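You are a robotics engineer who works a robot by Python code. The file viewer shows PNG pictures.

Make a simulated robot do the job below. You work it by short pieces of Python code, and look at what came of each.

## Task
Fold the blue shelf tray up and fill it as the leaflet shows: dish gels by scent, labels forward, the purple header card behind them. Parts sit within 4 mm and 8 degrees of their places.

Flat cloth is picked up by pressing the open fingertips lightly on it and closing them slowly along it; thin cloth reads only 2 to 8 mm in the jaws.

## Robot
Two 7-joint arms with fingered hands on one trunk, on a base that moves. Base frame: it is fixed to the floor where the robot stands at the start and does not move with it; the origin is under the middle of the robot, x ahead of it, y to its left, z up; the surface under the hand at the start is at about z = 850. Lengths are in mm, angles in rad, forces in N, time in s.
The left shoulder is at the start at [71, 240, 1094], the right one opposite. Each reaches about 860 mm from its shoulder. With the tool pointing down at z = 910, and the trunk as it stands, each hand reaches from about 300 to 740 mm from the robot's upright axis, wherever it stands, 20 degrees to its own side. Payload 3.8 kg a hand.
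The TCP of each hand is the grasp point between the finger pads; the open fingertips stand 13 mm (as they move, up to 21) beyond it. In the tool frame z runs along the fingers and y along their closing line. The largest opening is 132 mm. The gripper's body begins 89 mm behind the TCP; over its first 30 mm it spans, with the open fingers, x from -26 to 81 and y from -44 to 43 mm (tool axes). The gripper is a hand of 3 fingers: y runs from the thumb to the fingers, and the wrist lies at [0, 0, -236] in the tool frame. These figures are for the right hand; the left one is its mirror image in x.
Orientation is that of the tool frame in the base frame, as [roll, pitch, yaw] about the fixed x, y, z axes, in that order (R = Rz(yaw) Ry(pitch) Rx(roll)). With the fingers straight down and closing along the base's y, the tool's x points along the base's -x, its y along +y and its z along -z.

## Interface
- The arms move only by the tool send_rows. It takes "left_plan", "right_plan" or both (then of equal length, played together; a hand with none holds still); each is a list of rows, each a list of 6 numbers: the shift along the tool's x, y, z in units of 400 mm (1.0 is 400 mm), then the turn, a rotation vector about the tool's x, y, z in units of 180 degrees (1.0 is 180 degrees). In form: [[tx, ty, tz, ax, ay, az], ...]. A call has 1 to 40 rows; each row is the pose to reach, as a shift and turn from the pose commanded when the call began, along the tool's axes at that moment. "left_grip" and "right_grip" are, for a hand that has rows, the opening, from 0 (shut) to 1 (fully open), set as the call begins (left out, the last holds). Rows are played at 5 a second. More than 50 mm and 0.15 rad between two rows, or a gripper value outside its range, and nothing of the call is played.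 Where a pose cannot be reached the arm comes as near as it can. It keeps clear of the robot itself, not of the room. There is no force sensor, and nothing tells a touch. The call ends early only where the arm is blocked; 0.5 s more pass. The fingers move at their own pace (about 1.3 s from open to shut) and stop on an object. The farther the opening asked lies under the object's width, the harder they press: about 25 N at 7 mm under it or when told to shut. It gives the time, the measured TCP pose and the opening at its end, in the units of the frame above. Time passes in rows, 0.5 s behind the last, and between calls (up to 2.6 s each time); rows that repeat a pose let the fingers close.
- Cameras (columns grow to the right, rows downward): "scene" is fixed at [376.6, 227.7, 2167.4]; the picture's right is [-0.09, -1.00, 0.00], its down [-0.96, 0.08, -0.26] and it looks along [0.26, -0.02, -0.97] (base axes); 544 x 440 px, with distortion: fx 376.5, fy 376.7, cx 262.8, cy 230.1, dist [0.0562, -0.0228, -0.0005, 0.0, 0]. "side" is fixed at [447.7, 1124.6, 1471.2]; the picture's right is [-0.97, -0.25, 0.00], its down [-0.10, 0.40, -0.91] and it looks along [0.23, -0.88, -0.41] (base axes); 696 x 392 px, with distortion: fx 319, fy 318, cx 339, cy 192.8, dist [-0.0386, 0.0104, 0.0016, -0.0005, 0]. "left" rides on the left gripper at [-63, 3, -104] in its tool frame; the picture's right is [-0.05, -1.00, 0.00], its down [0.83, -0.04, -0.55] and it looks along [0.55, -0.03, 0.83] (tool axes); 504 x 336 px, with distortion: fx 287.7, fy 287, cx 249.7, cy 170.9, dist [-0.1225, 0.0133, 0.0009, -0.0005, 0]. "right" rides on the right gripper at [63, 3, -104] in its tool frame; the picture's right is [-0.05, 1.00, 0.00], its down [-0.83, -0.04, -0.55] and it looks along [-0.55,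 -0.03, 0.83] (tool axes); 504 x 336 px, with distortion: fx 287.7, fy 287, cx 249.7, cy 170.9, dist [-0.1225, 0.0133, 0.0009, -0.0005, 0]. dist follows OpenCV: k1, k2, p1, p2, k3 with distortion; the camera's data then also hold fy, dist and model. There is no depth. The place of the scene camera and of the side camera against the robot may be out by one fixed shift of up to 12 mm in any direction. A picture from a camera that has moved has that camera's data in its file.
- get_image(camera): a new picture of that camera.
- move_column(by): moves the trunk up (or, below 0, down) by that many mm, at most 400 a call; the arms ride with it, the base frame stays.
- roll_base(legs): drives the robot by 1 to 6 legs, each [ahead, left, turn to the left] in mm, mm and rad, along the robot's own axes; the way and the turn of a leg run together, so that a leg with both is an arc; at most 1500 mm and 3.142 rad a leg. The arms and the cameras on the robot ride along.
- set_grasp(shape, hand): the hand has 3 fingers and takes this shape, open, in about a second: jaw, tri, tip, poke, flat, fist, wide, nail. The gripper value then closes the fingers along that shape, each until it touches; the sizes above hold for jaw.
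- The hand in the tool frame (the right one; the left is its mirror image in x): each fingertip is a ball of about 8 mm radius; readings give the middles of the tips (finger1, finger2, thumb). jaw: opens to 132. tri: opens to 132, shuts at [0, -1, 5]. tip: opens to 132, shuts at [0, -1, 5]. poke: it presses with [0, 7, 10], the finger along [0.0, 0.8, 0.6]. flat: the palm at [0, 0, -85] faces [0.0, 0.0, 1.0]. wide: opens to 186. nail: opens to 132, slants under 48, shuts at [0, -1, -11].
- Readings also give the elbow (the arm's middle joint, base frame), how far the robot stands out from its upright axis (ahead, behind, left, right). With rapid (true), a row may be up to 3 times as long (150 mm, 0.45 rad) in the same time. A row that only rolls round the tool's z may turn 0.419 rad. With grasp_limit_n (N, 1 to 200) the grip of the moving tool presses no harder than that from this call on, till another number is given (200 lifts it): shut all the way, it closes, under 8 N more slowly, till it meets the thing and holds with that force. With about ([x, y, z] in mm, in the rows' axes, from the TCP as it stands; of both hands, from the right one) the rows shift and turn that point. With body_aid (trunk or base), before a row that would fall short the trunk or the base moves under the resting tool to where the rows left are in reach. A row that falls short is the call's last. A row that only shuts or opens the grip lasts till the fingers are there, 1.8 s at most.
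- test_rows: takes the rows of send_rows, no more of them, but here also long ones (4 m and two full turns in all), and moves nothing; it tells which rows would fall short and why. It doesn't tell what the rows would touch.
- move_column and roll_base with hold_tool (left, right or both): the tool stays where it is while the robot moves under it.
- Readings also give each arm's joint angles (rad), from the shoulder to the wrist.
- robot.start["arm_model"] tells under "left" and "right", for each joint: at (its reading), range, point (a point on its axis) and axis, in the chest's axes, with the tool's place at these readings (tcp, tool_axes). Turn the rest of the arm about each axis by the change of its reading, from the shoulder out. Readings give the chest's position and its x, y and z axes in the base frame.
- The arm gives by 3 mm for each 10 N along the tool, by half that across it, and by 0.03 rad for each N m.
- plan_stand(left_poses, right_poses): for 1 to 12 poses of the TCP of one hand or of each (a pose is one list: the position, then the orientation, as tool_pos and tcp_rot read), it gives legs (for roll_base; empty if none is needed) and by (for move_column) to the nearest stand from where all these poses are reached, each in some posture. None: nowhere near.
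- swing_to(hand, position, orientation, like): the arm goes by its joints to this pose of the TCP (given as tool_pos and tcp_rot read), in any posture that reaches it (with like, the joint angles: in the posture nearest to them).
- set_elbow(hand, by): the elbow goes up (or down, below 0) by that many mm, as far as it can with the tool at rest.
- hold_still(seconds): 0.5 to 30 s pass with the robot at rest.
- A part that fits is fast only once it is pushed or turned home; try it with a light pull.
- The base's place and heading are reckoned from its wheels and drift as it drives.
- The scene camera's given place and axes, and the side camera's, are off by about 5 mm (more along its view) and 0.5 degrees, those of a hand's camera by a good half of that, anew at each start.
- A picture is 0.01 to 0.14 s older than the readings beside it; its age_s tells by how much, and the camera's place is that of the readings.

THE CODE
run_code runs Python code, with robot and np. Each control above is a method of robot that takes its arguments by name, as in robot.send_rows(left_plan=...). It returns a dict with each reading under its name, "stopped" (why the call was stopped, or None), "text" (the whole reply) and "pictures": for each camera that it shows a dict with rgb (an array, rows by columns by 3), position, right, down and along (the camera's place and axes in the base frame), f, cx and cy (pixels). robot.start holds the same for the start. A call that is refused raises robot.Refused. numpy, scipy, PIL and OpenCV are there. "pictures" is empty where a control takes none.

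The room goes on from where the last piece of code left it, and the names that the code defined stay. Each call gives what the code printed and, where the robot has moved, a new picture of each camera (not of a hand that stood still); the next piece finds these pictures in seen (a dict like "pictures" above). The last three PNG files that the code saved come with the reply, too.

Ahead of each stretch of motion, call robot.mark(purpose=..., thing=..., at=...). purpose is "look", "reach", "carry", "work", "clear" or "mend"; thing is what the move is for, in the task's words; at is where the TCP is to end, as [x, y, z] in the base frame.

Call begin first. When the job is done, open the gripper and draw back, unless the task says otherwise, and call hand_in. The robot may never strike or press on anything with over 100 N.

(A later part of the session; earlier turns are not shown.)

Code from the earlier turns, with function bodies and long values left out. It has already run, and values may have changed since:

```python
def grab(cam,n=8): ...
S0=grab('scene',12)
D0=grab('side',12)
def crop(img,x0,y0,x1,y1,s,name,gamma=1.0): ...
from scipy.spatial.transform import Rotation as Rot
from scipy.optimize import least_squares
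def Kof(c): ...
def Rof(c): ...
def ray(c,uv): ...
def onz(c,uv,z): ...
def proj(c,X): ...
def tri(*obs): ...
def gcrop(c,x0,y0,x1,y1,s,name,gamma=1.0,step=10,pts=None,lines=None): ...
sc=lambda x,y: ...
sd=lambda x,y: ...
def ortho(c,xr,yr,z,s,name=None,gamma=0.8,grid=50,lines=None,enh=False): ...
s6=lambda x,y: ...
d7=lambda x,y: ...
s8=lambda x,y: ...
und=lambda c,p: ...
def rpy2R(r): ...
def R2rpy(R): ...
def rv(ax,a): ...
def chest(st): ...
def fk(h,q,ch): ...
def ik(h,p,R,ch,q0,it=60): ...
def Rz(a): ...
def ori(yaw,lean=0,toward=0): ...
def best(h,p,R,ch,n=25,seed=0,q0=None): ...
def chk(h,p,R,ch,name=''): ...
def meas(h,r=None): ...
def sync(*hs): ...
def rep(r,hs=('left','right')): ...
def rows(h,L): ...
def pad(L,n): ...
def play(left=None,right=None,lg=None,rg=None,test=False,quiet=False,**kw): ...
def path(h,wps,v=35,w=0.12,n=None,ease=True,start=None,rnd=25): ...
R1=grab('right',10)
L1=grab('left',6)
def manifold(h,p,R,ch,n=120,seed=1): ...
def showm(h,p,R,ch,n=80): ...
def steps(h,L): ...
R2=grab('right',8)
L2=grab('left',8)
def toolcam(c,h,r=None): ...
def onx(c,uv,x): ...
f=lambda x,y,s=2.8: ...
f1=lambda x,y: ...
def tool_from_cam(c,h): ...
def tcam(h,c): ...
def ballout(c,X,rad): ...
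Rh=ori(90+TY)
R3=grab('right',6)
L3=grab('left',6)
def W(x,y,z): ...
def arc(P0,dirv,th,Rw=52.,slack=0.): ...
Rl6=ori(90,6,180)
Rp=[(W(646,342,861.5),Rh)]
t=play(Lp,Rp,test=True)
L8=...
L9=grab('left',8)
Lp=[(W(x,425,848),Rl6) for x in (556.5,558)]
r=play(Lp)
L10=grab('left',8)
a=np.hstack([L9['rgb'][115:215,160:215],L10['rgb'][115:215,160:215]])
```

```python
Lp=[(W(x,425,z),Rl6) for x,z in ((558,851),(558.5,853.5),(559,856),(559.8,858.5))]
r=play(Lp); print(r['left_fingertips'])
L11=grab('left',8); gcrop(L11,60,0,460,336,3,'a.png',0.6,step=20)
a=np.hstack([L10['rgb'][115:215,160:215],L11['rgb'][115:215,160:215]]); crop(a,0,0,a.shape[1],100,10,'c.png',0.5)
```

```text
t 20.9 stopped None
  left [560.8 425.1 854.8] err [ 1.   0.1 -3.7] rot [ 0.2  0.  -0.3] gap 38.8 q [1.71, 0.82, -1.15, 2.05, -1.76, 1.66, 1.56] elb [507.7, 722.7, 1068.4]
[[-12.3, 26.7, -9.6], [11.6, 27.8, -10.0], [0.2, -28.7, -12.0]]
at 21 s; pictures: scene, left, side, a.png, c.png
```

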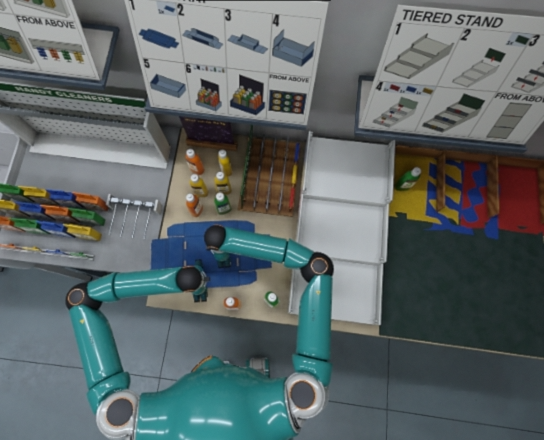

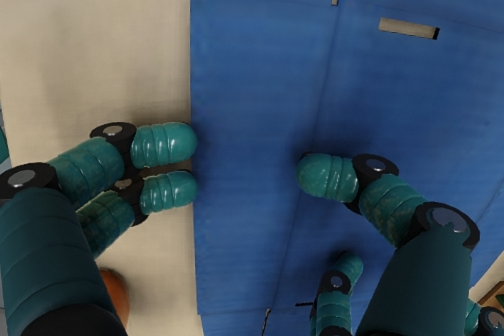

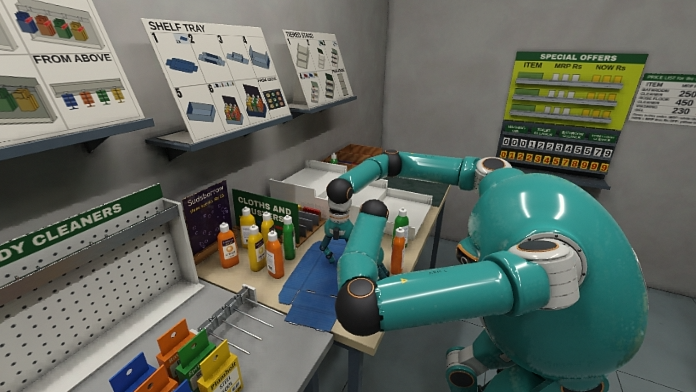

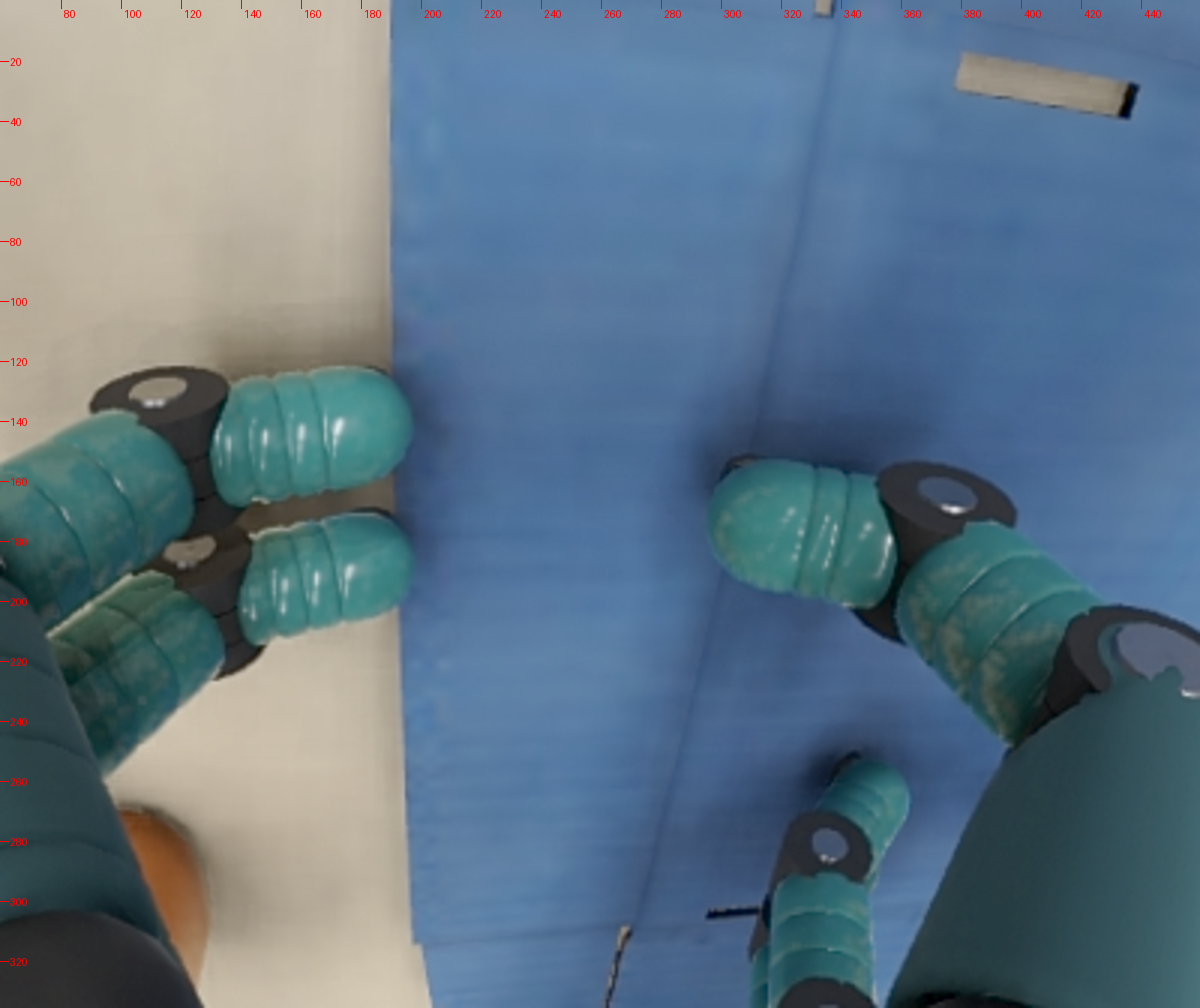

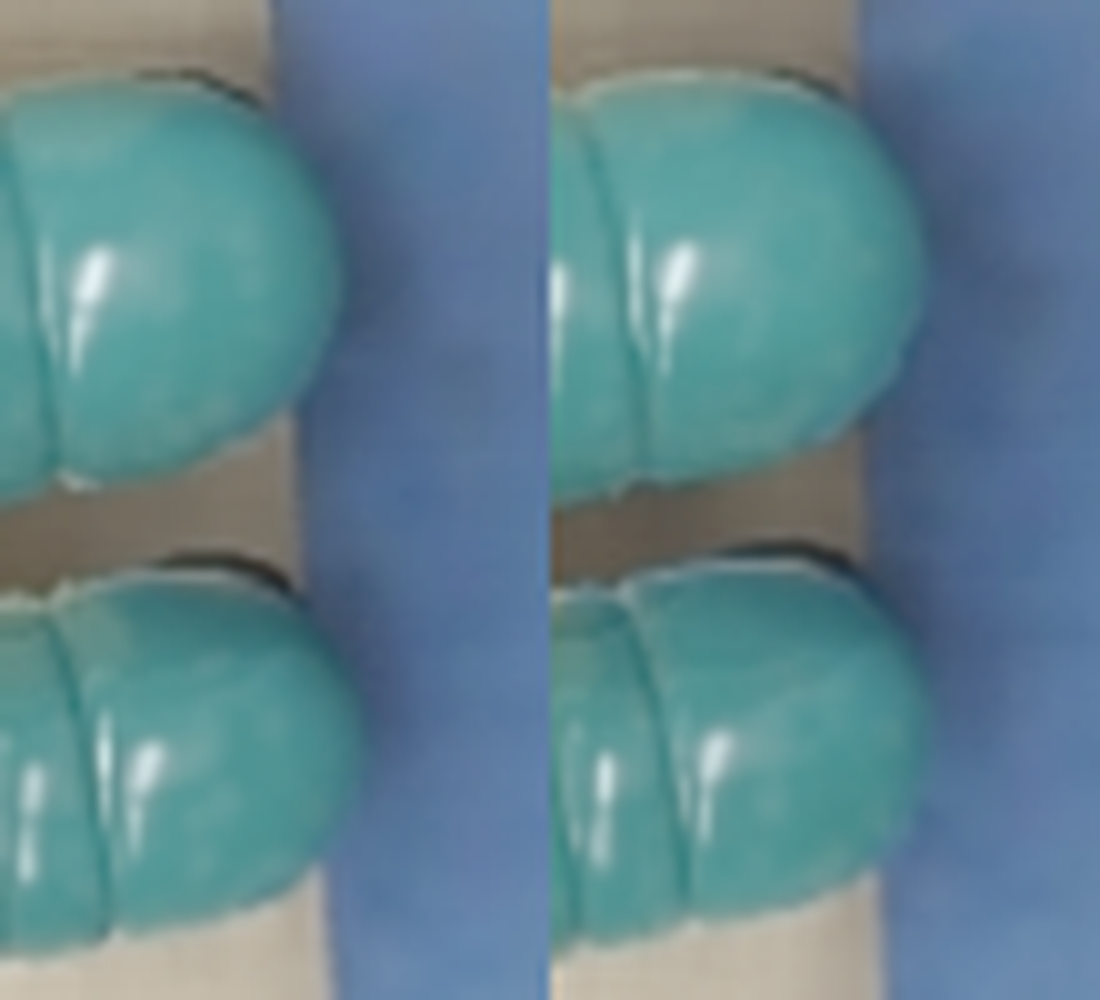

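```python
Lp=[(W(x,425,z),Rl6) for x,z in ((560.5,861),(561.3,863.5),(562.3,866),(563.3,868.5))]
r=play(Lp); print(r['left_fingertips'])
L12=grab('left',8); R12=grab('right',6); gcrop(L12,60,0,460,336,3,'a.png',0.6,step=20)
a=np.hstack([L11['rgb'][115:215,160:215],L12['rgb'][115:215,160:215]]); crop(a,0,0,a.shape[1],100,10,'c.png',0.5)
```

```text
t 22.2 stopped None
  left [564.3 426.9 867.1] err [ 1.   1.9 -1.4] rot [ 0.2 -0.1 -0.2] gap 38.1 q [1.73, 0.82, -1.14, 2.04, -1.74, 1.67, 1.56] elb [509.0, 720.4, 1071.9]
[[-12.1, 27.1, -11.7], [11.7, 26.7, -10.9], [0.2, -28.7, -12.0]]
at 22 s; pictures: scene, left, side, a.png, c.png
```

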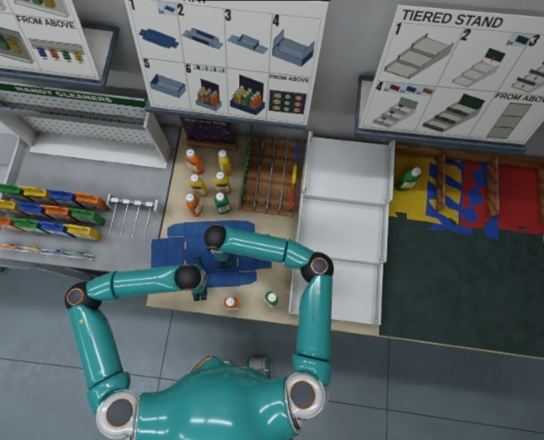

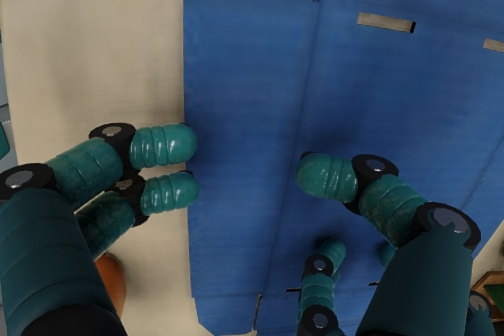

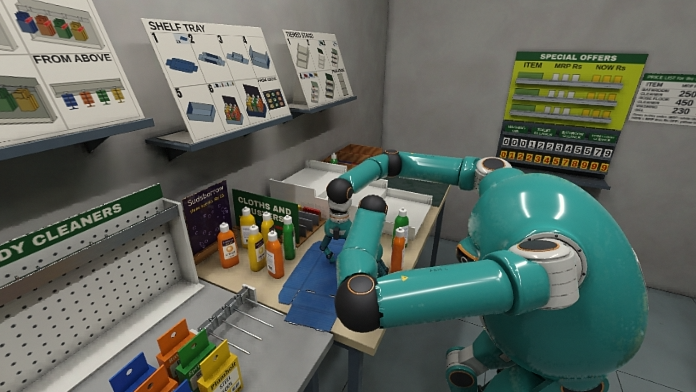

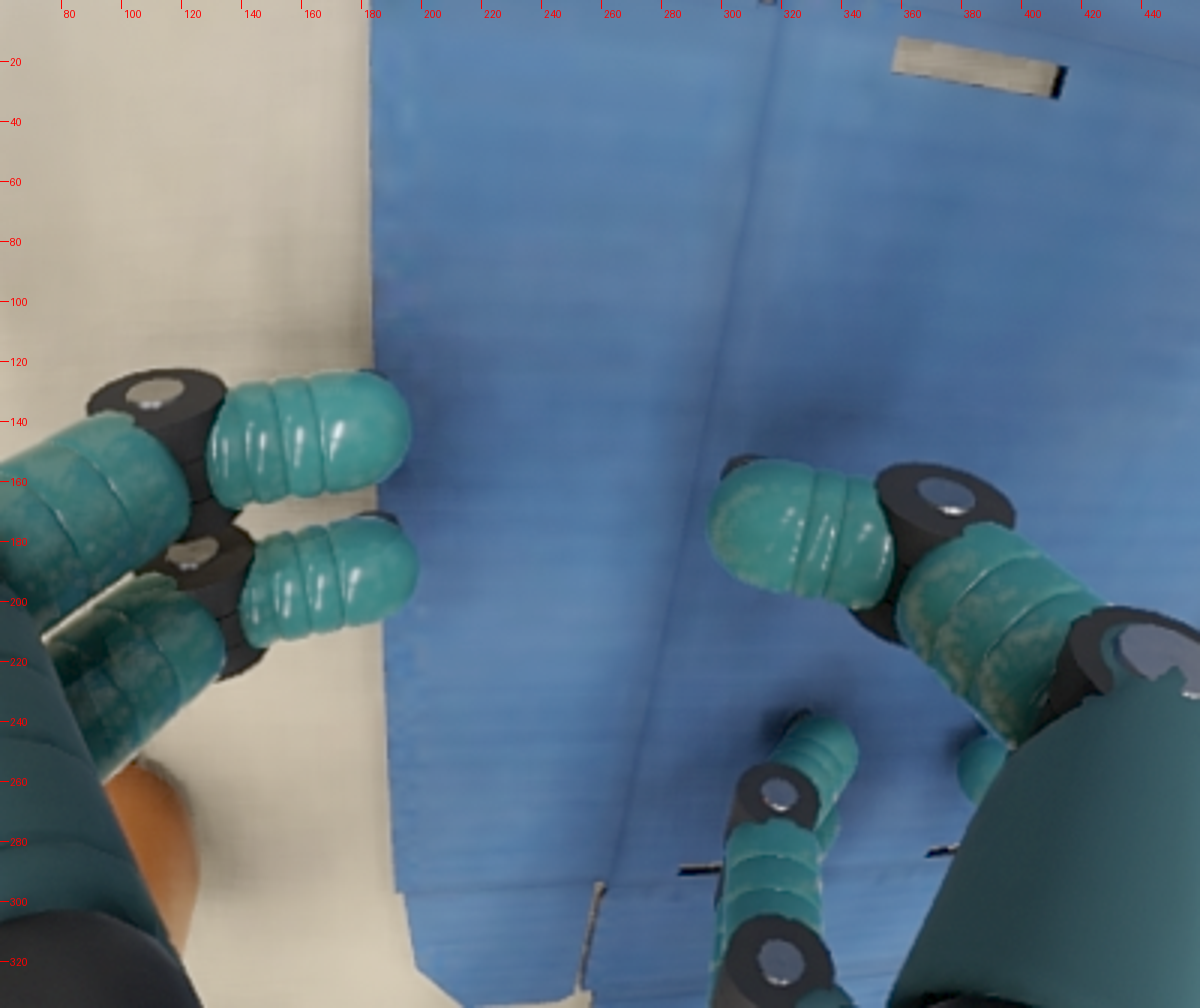

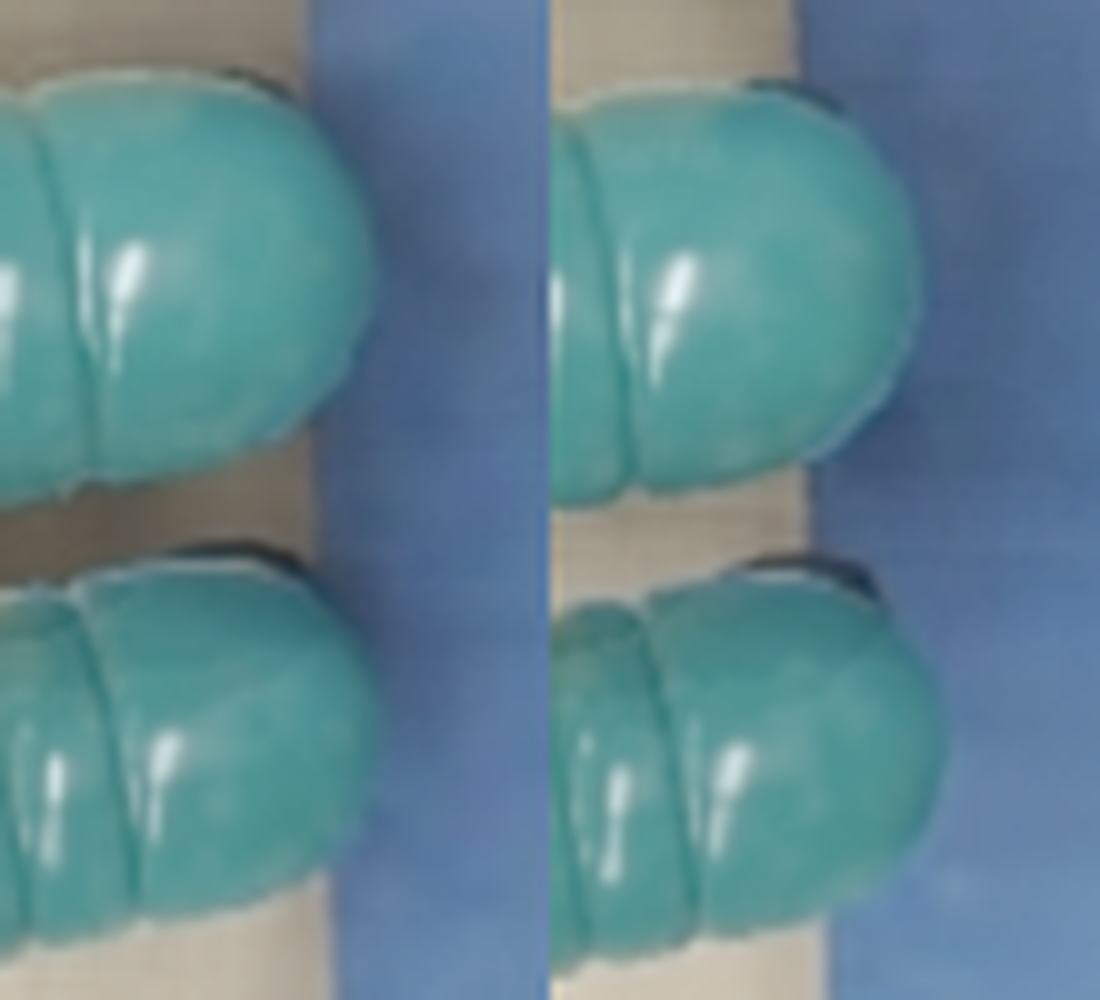

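```python
S12=grab('scene',6)
ortho(R12,(500,800),(270,560),852,4.4,'a.png',gamma=0.55)
ortho(R3,(500,800),(270,560),852,4.4,'b.png',gamma=0.55)
ortho(S12,(400,900),(80,760),858,2,'c.png')
```

```text
at 22 s; pictures: a.png, b.png, c.png
```

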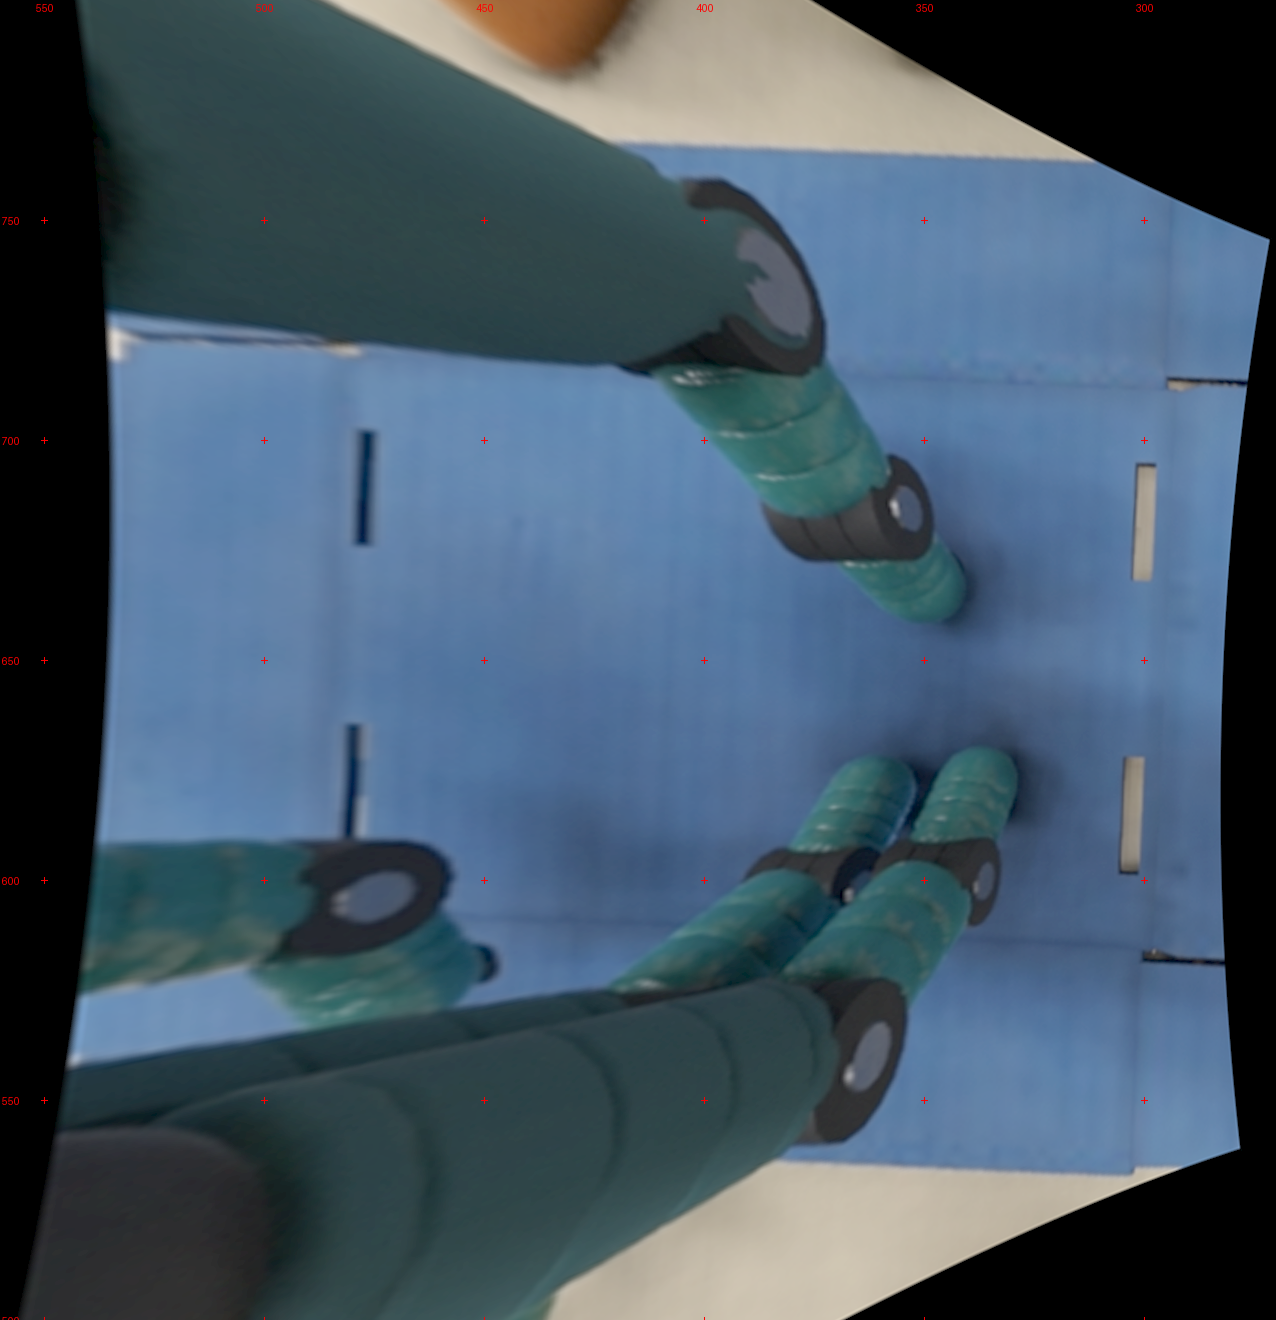

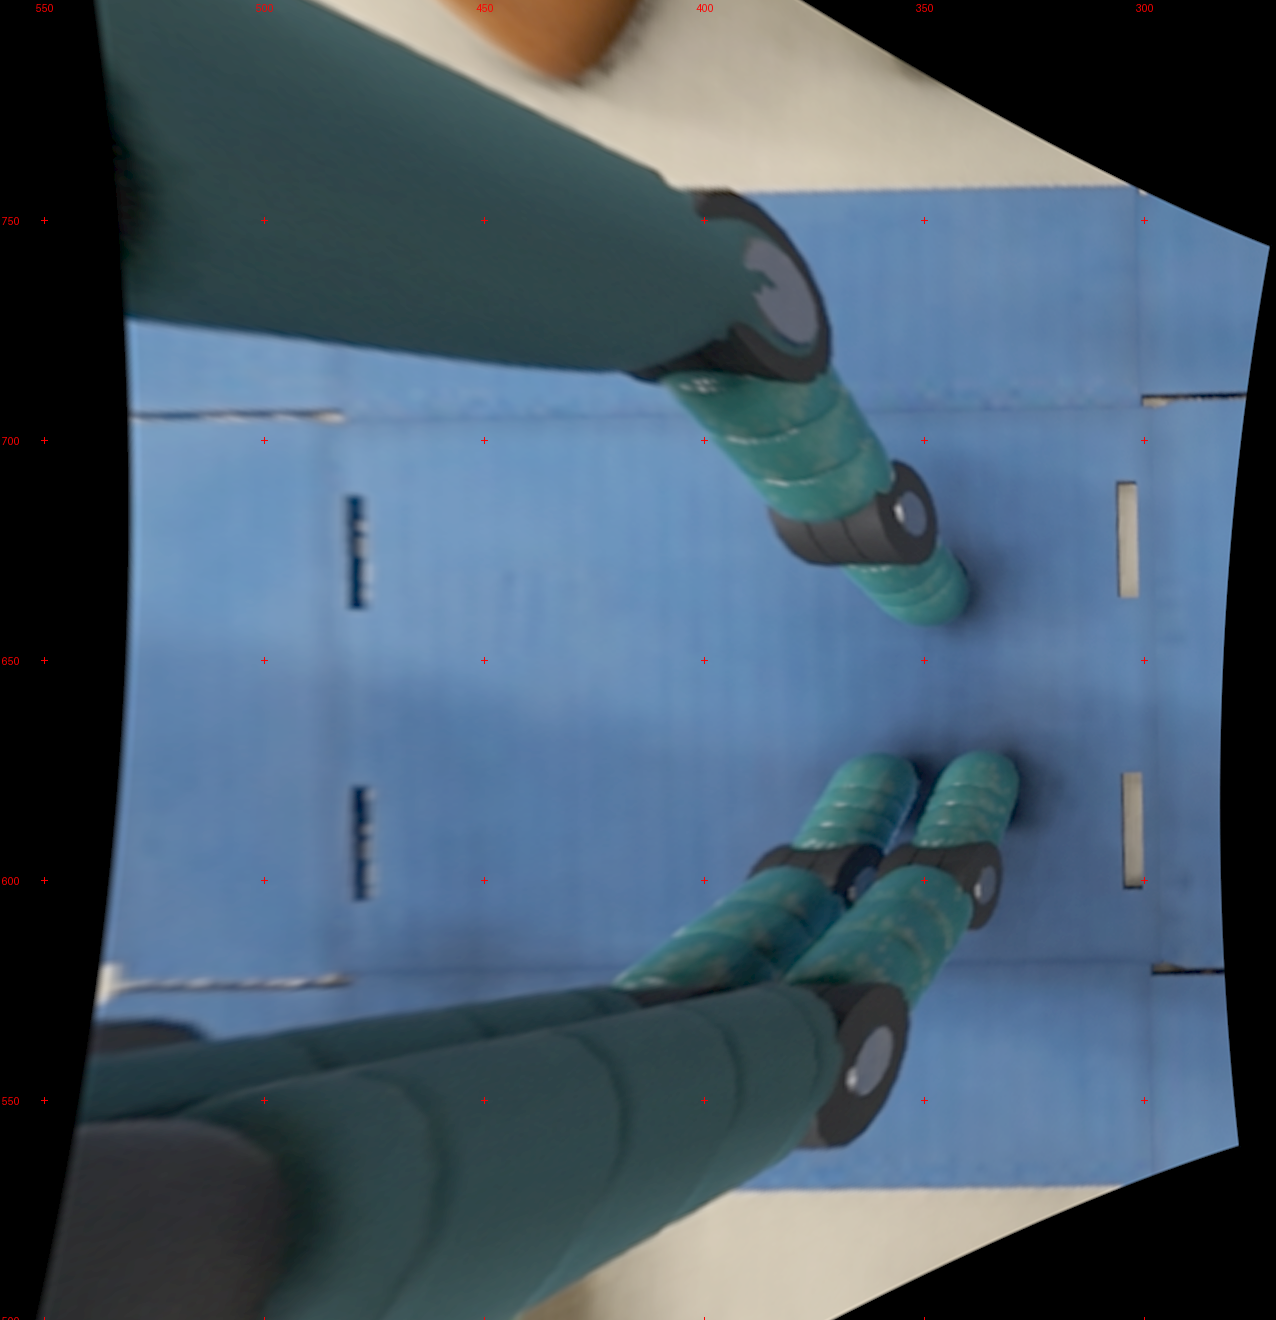

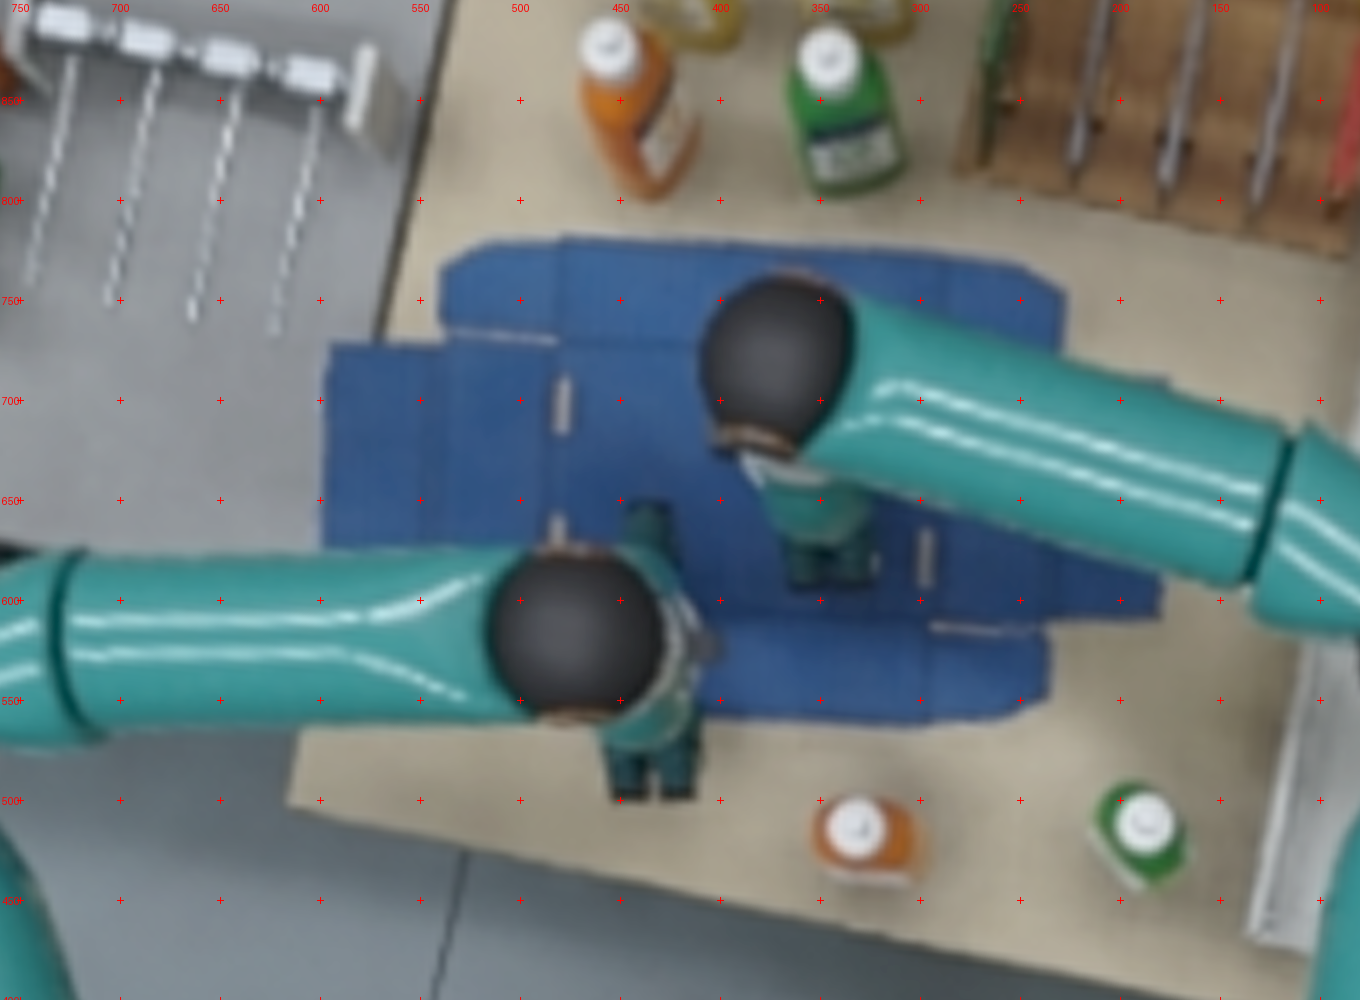

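```python
gcrop(D0,255,285,385,392,10,'a.png',0.7)
gcrop(R1,300,20,440,336,4,'b.png',0.7,step=20)
gcrop(S0,95,185,185,320,9,'c.png',0.7)
```

```text
at 22 s; pictures: a.png, b.png, c.png
```

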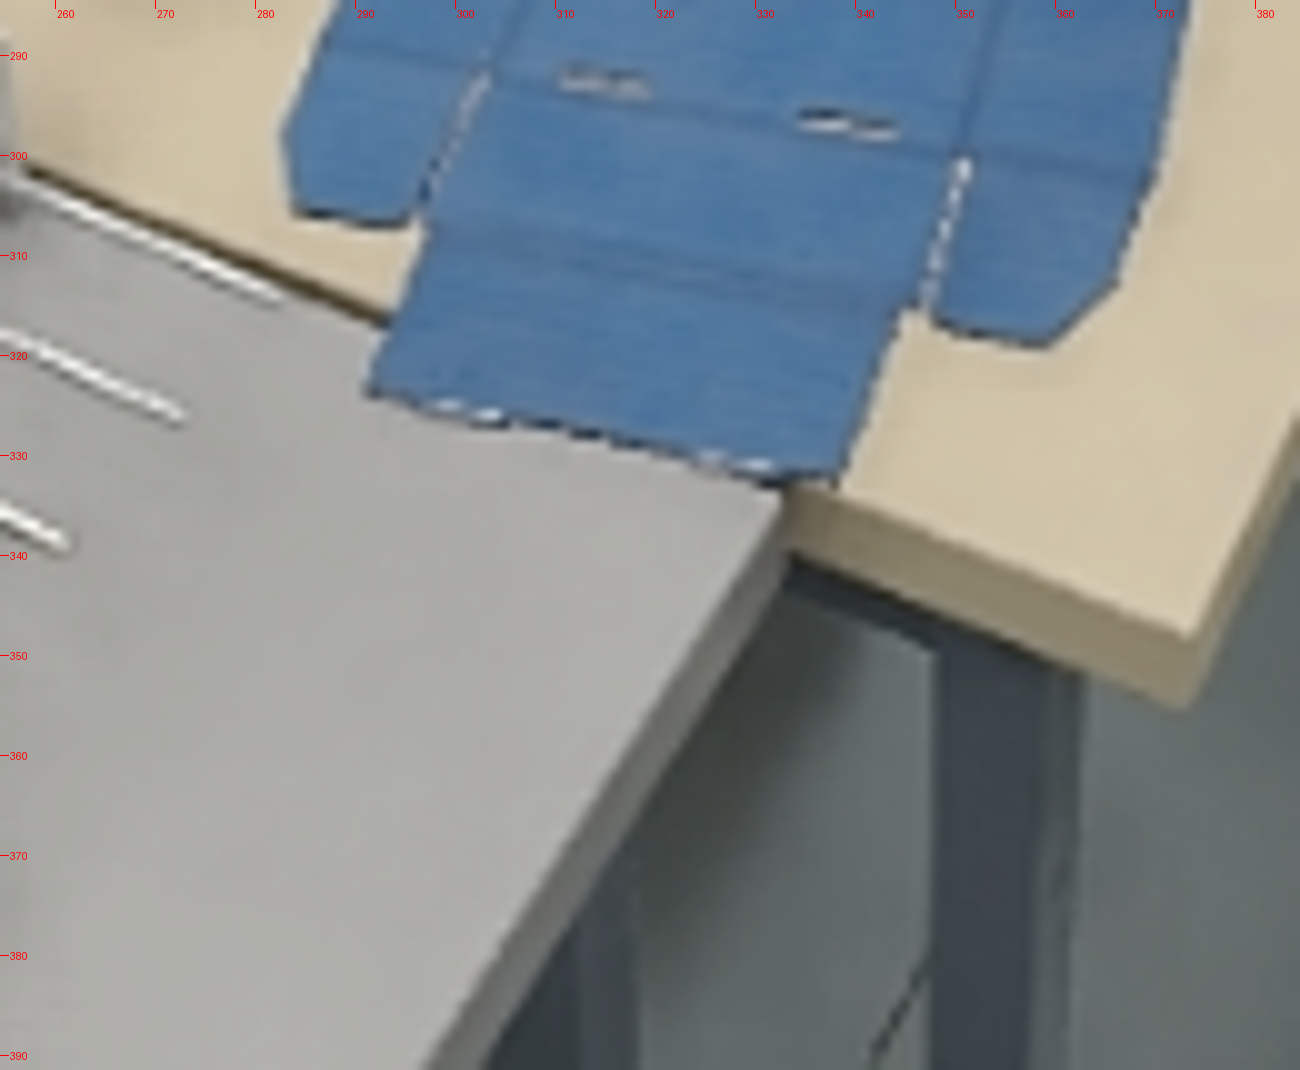

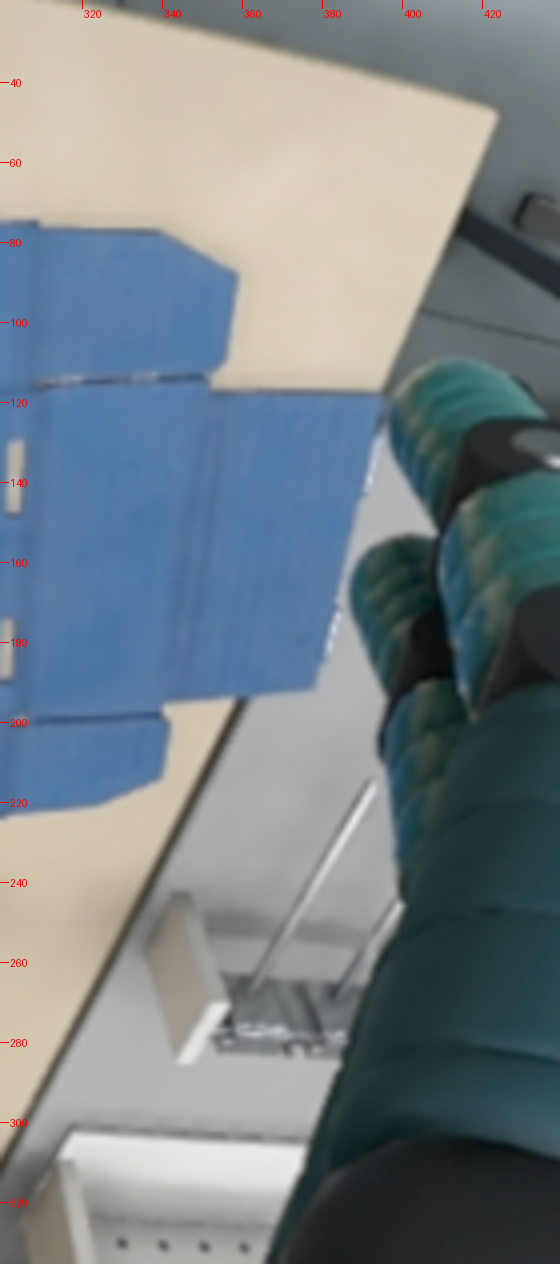

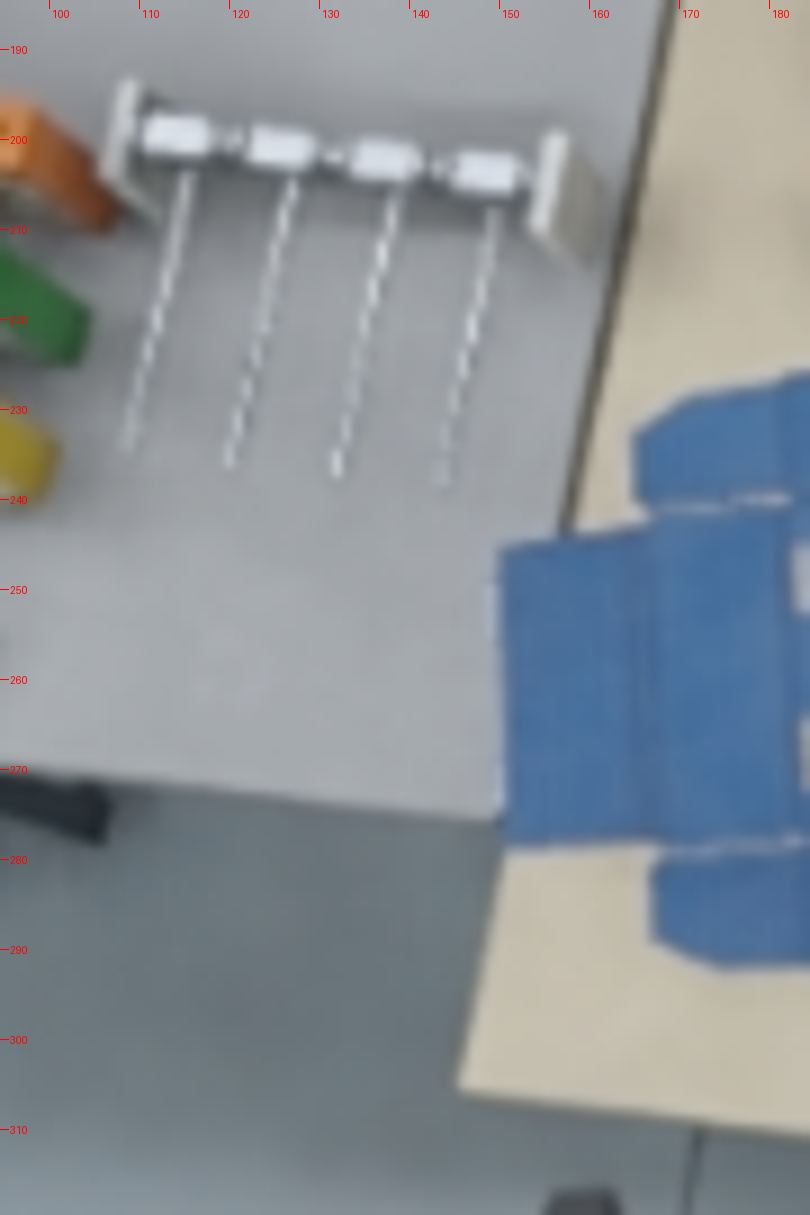

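```python
gcrop(R3,0,0,504,336,2.8,'a.png',0.55,step=20)
gcrop(L3,0,0,504,336,2.8,'b.png',0.55,step=20)
gcrop(L1,330,0,504,130,6,'c.png',0.7,step=20)
```

```text
at 22 s; pictures: a.png, b.png, c.png
```

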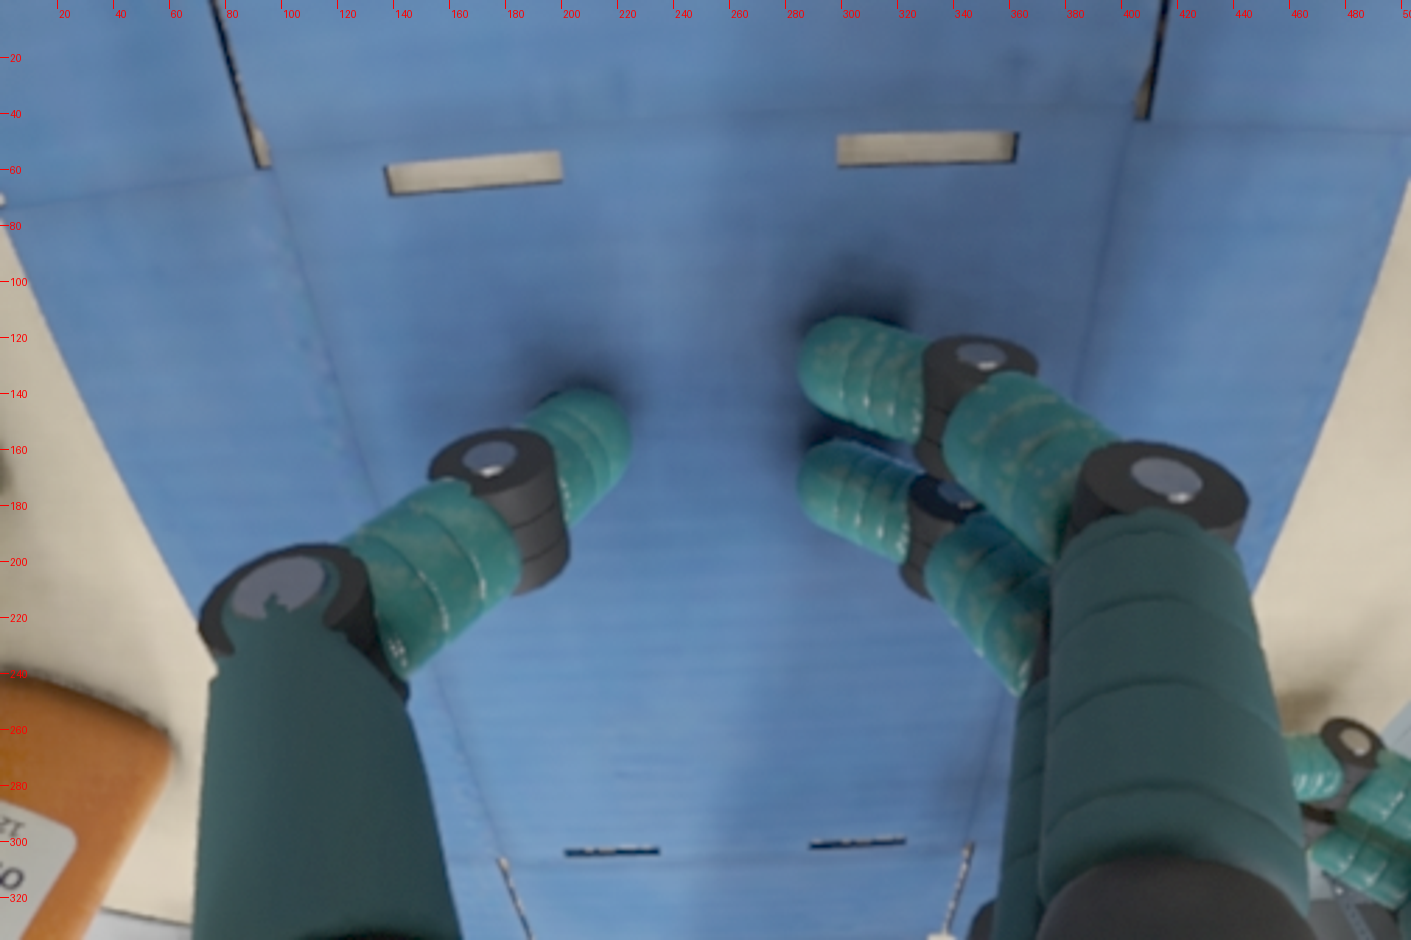

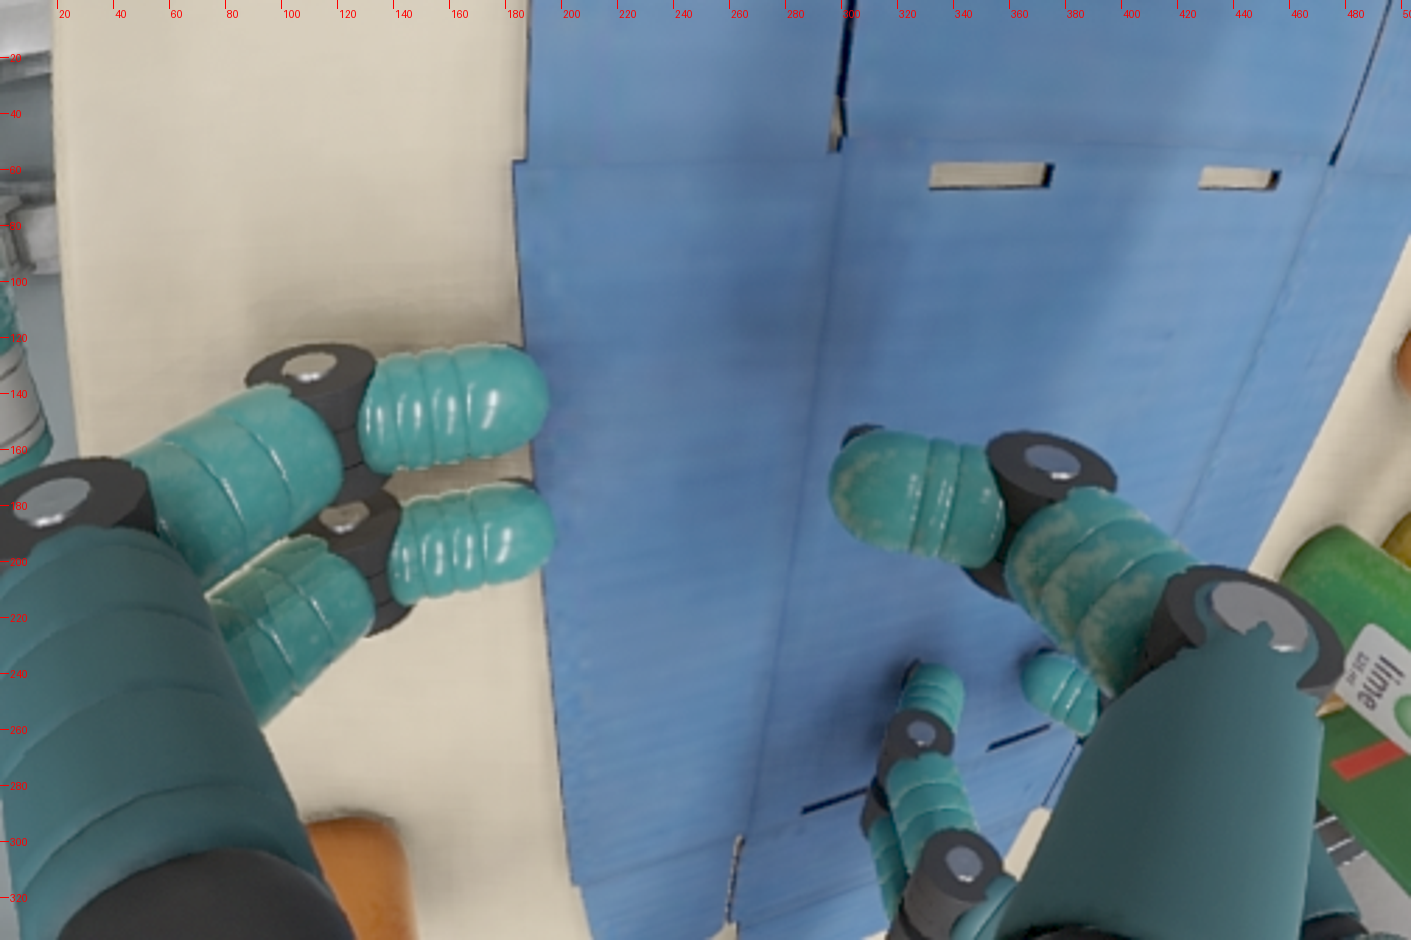

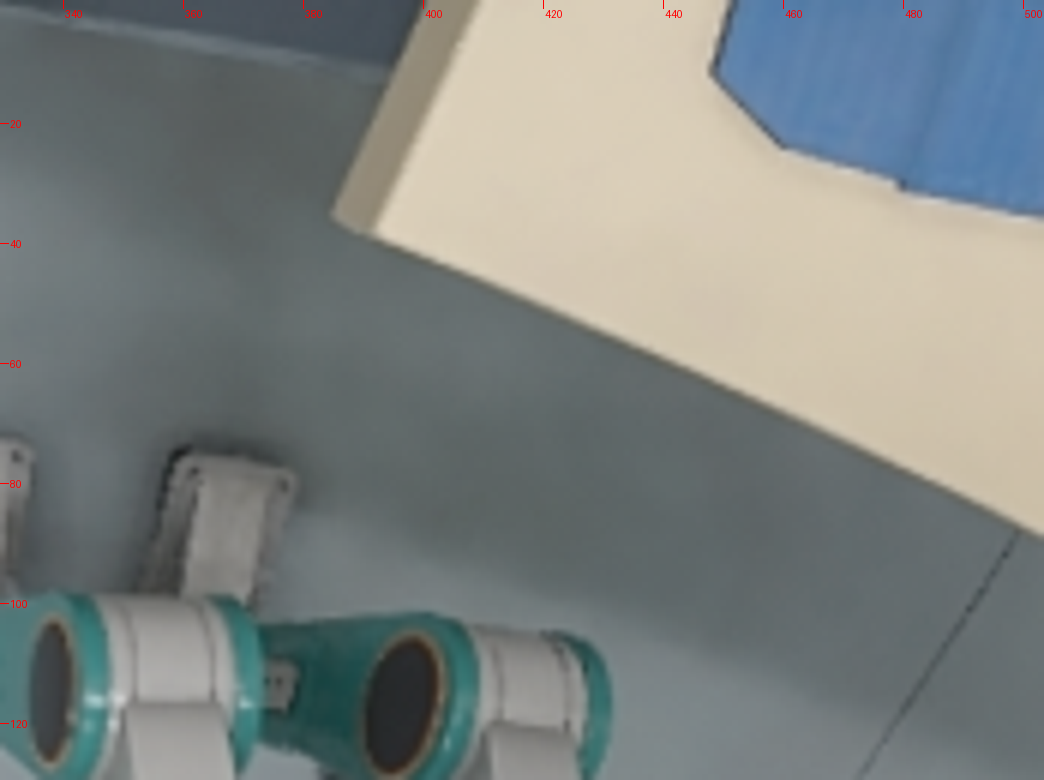

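```python
def corr(c,d):
    """camera c with a correction d (shift mm, turn deg) in its own axes"""
    R=Rof(c); e=dict(c); e['position']=c['position']+R.T@d[:3]
    e['right'],e['down'],e['along']=Rot.from_rotvec(np.radians(d[3:])).as_matrix().T@R; return e
g10=lambda x,y:((x+.5)/10-.5+145,(y+.5)/10-.5+212)
h10=lambda x,y:((x+.5)/10-.5+275,(y+.5)/10-.5+228)
l6=lambda x,y:((x+.5)/6-.5+330,(y+.5)/6-.5)
# model points: name -> function of dims
def mp(n,D):
    su,sv,wu,wv,eu,ev,sl=D
    sg={'F':-1,'B':1}[n[1]]; sh={'L':1,'R':-1}[n[2]]
    if n[0]=='s': u=su+({'o':sl,'i':-sl}.get(n[3:],0)); return np.array([sg*u,sh*sv,0])
    if n[0]=='w': return np.array([sg*wu,sh*wv,0])
    if n[0]=='e': return np.array([sg*eu,sh*ev,0])
V={'R1':('right',R1,{'sFL':f1(853,488),'sBL':f1(845,638),'sFR':f1(365,513),'sBR':f1(402,659),'wFR':f1(303,300),'wBR':f1(433,803),'wFL':f1(874,263),'wBL':f1(846,786),'eBL':f1(1116,673),'eFL':f1(1175,413),'eFR':f1(61,475),'T0':f1(1277,168),'cOf':f1(152,228),'cGm':f1(481,1161),'cOm':f1(741,1166)}),
'R2':('right',R2,{'sFLi':f(799,712),'sFLo':f(881,708),'sBLi':f(670,718),'sBLo':f(588,720),'sFRi':f(809,106),'sFRo':f(946,102),'sBRi':f(606,117),'sBRo':f(473,127),'wFR':f(1264,85),'wBR':f(161,146),'eBL':f(601,900),'eFL':f(887,888)}),
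'R3':('right',R3,{'sFLi':f(809,845),'sFLo':f(905,841),'sBLi':f(660,851),'sBLo':f(565,852),'sFRi':f(837,151),'sFRo':f(1019,147),'sBRi':f(562,166),'sBRo':f(386,181)}),
'L1':('left',L1,{'T0':l6(373,236),'wFL':l6(900,191)}),
'L2':('left',L2,{'sFLo':f(817,117),'sFLi':f(923,117),'sBLi':f(1057,123),'sBLo':f(1134,125),'sFRo':f(750,688),'sFRi':f(818,670),'sBRi':f(919,642),'sBRo':f(976,626),'wFR':f(546,746),'wFL':f(490,100),'wBL':f(1292,126),'eFR':f(700,875)}),
'L3':('left',L3,{'sFLo':f(929,176),'sFLi':f(1054,176),'sBLi':f(1199,178),'sBLo':f(1280,180),'sFRo':f(802,809),'sBRi':f(988,747),'wFL':f(515,162),'wFR':f(573,886)}),
'S0':('scene',S0,{'sFL':g10(403,569),'sBL':g10(392,373),'sFR':g10(930,510),'sBR':g10(913,319),'wFL':g10(402,810),'wBL':g10(370,144),'wBR':g10(905,92),'wFR':g10(962,748),'eFL':g10(61,677),'eBL':g10(53,339),'eBR':g10(1235,216),'eFR':g10(1270,547),'T0':(145.3,305.7),'cOf':sc(499,959),'cGm':sc(450,429),'cOm':sc(298,434)}),
'D0':('side',D0,{'sFL':h10(647,693),'sBL':h10(405,653),'sFR':h10(779,301),'sBR':h10(571,269),'eBL':h10(164,958),'eFL':h10(640,1049),'eBR':h10(585,73),'eFR':h10(914,119),'wFL':h10(958,750),'wBL':h10(121,612),'wBR':h10(328,232),'T0':(373.8,348),'cOf':sd(1151,439),'cGm':sd(588,379),'cOm':sd(515,456)})}
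free=['T0','cOf','cGm','cOm']; CN=['left','right','scene','side']
x0=np.r_[np.zeros(24),[645,391,850,1.0],[34,92,117,94,60,207,13.5],[492,613,848, 470,322,1000, 812,333,1000, 815,431,1000],np.zeros(36)]
def resid(x,verbose=False):
    d={k:x[6*i:6*i+6] for i,k in enumerate(CN)}; C=x[24:27]; R=Rz(x[27]); D=x[28:35]; F=dict(zip(free,x[35:47].reshape(-1,3))); out=[]
    for j,(k,(cn,c,o)) in enumerate(V.items()):
        dd=d[cn]+(x[47+6*j:53+6*j] if j<6 else 0); cc=corr(c,dd)
        e=np.array([proj(cc,F[n] if n in F else C+R@mp(n,D))-np.array(uv) for n,uv in o.items()])
        if verbose: print(k,'rms px',np.round(np.sqrt((e**2).mean()),2))
        out+=list(e.ravel()/(0.5 if j<6 else 0.3))
    for k in CN: out+=list(d[k]/(np.array([3,3,4,.3,.3,.3]) if k in('left','right') else np.array([10,10,12,.8,.8,.8])))
    out+=list((x[47:].reshape(6,6)/np.array([1,1,1,.15,.15,.15])).ravel())
    out+=[(C[2]-851)/1.5,(C[2]-2.4-F['T0'][2])/0.5,(F['cOf'][2]-F['cGm'][2])/.5,(F['cOf'][2]-F['cOm'][2])/.5]
    return np.array(out)
so=least_squares(resid,x0); x=so.x; resid(x,True)
CAL={k:x[6*i:6*i+6] for i,k in enumerate(CN)}
for k in CN: print(k,np.round(CAL[k],2).tolist())
print(x[24:28],x[28:35]); print(x[35:47].reshape(-1,3))
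```

```text
R1 rms px 0.21
R2 rms px 0.3
R3 rms px 0.23
L1 rms px 0.07
L2 rms px 0.32
L3 rms px 0.26
S0 rms px 0.12
D0 rms px 0.2
left [-0.45, -0.34, -2.97, 0.07, 0.18, 0.14]
right [-1.25, -2.93, -7.33, -0.13, -0.03, -0.03]
scene [-5.23, 2.23, 14.27, -0.26, 0.17, 0.07]
side [1.48, 6.88, -2.85, -0.1, 0.07, 0.01]
[644.3 390.  850.9   1. ] [ 34.6  91.7 118.4  95.6  60.  209.2  13.8]
[[493.3 618.1 848.2]
 [469.9 322.6 998.3]
 [810.6 333.2 998. ]
 [814.8 431.1 998.6]]
at 22 s; pictures: none, as the robot has not moved
```

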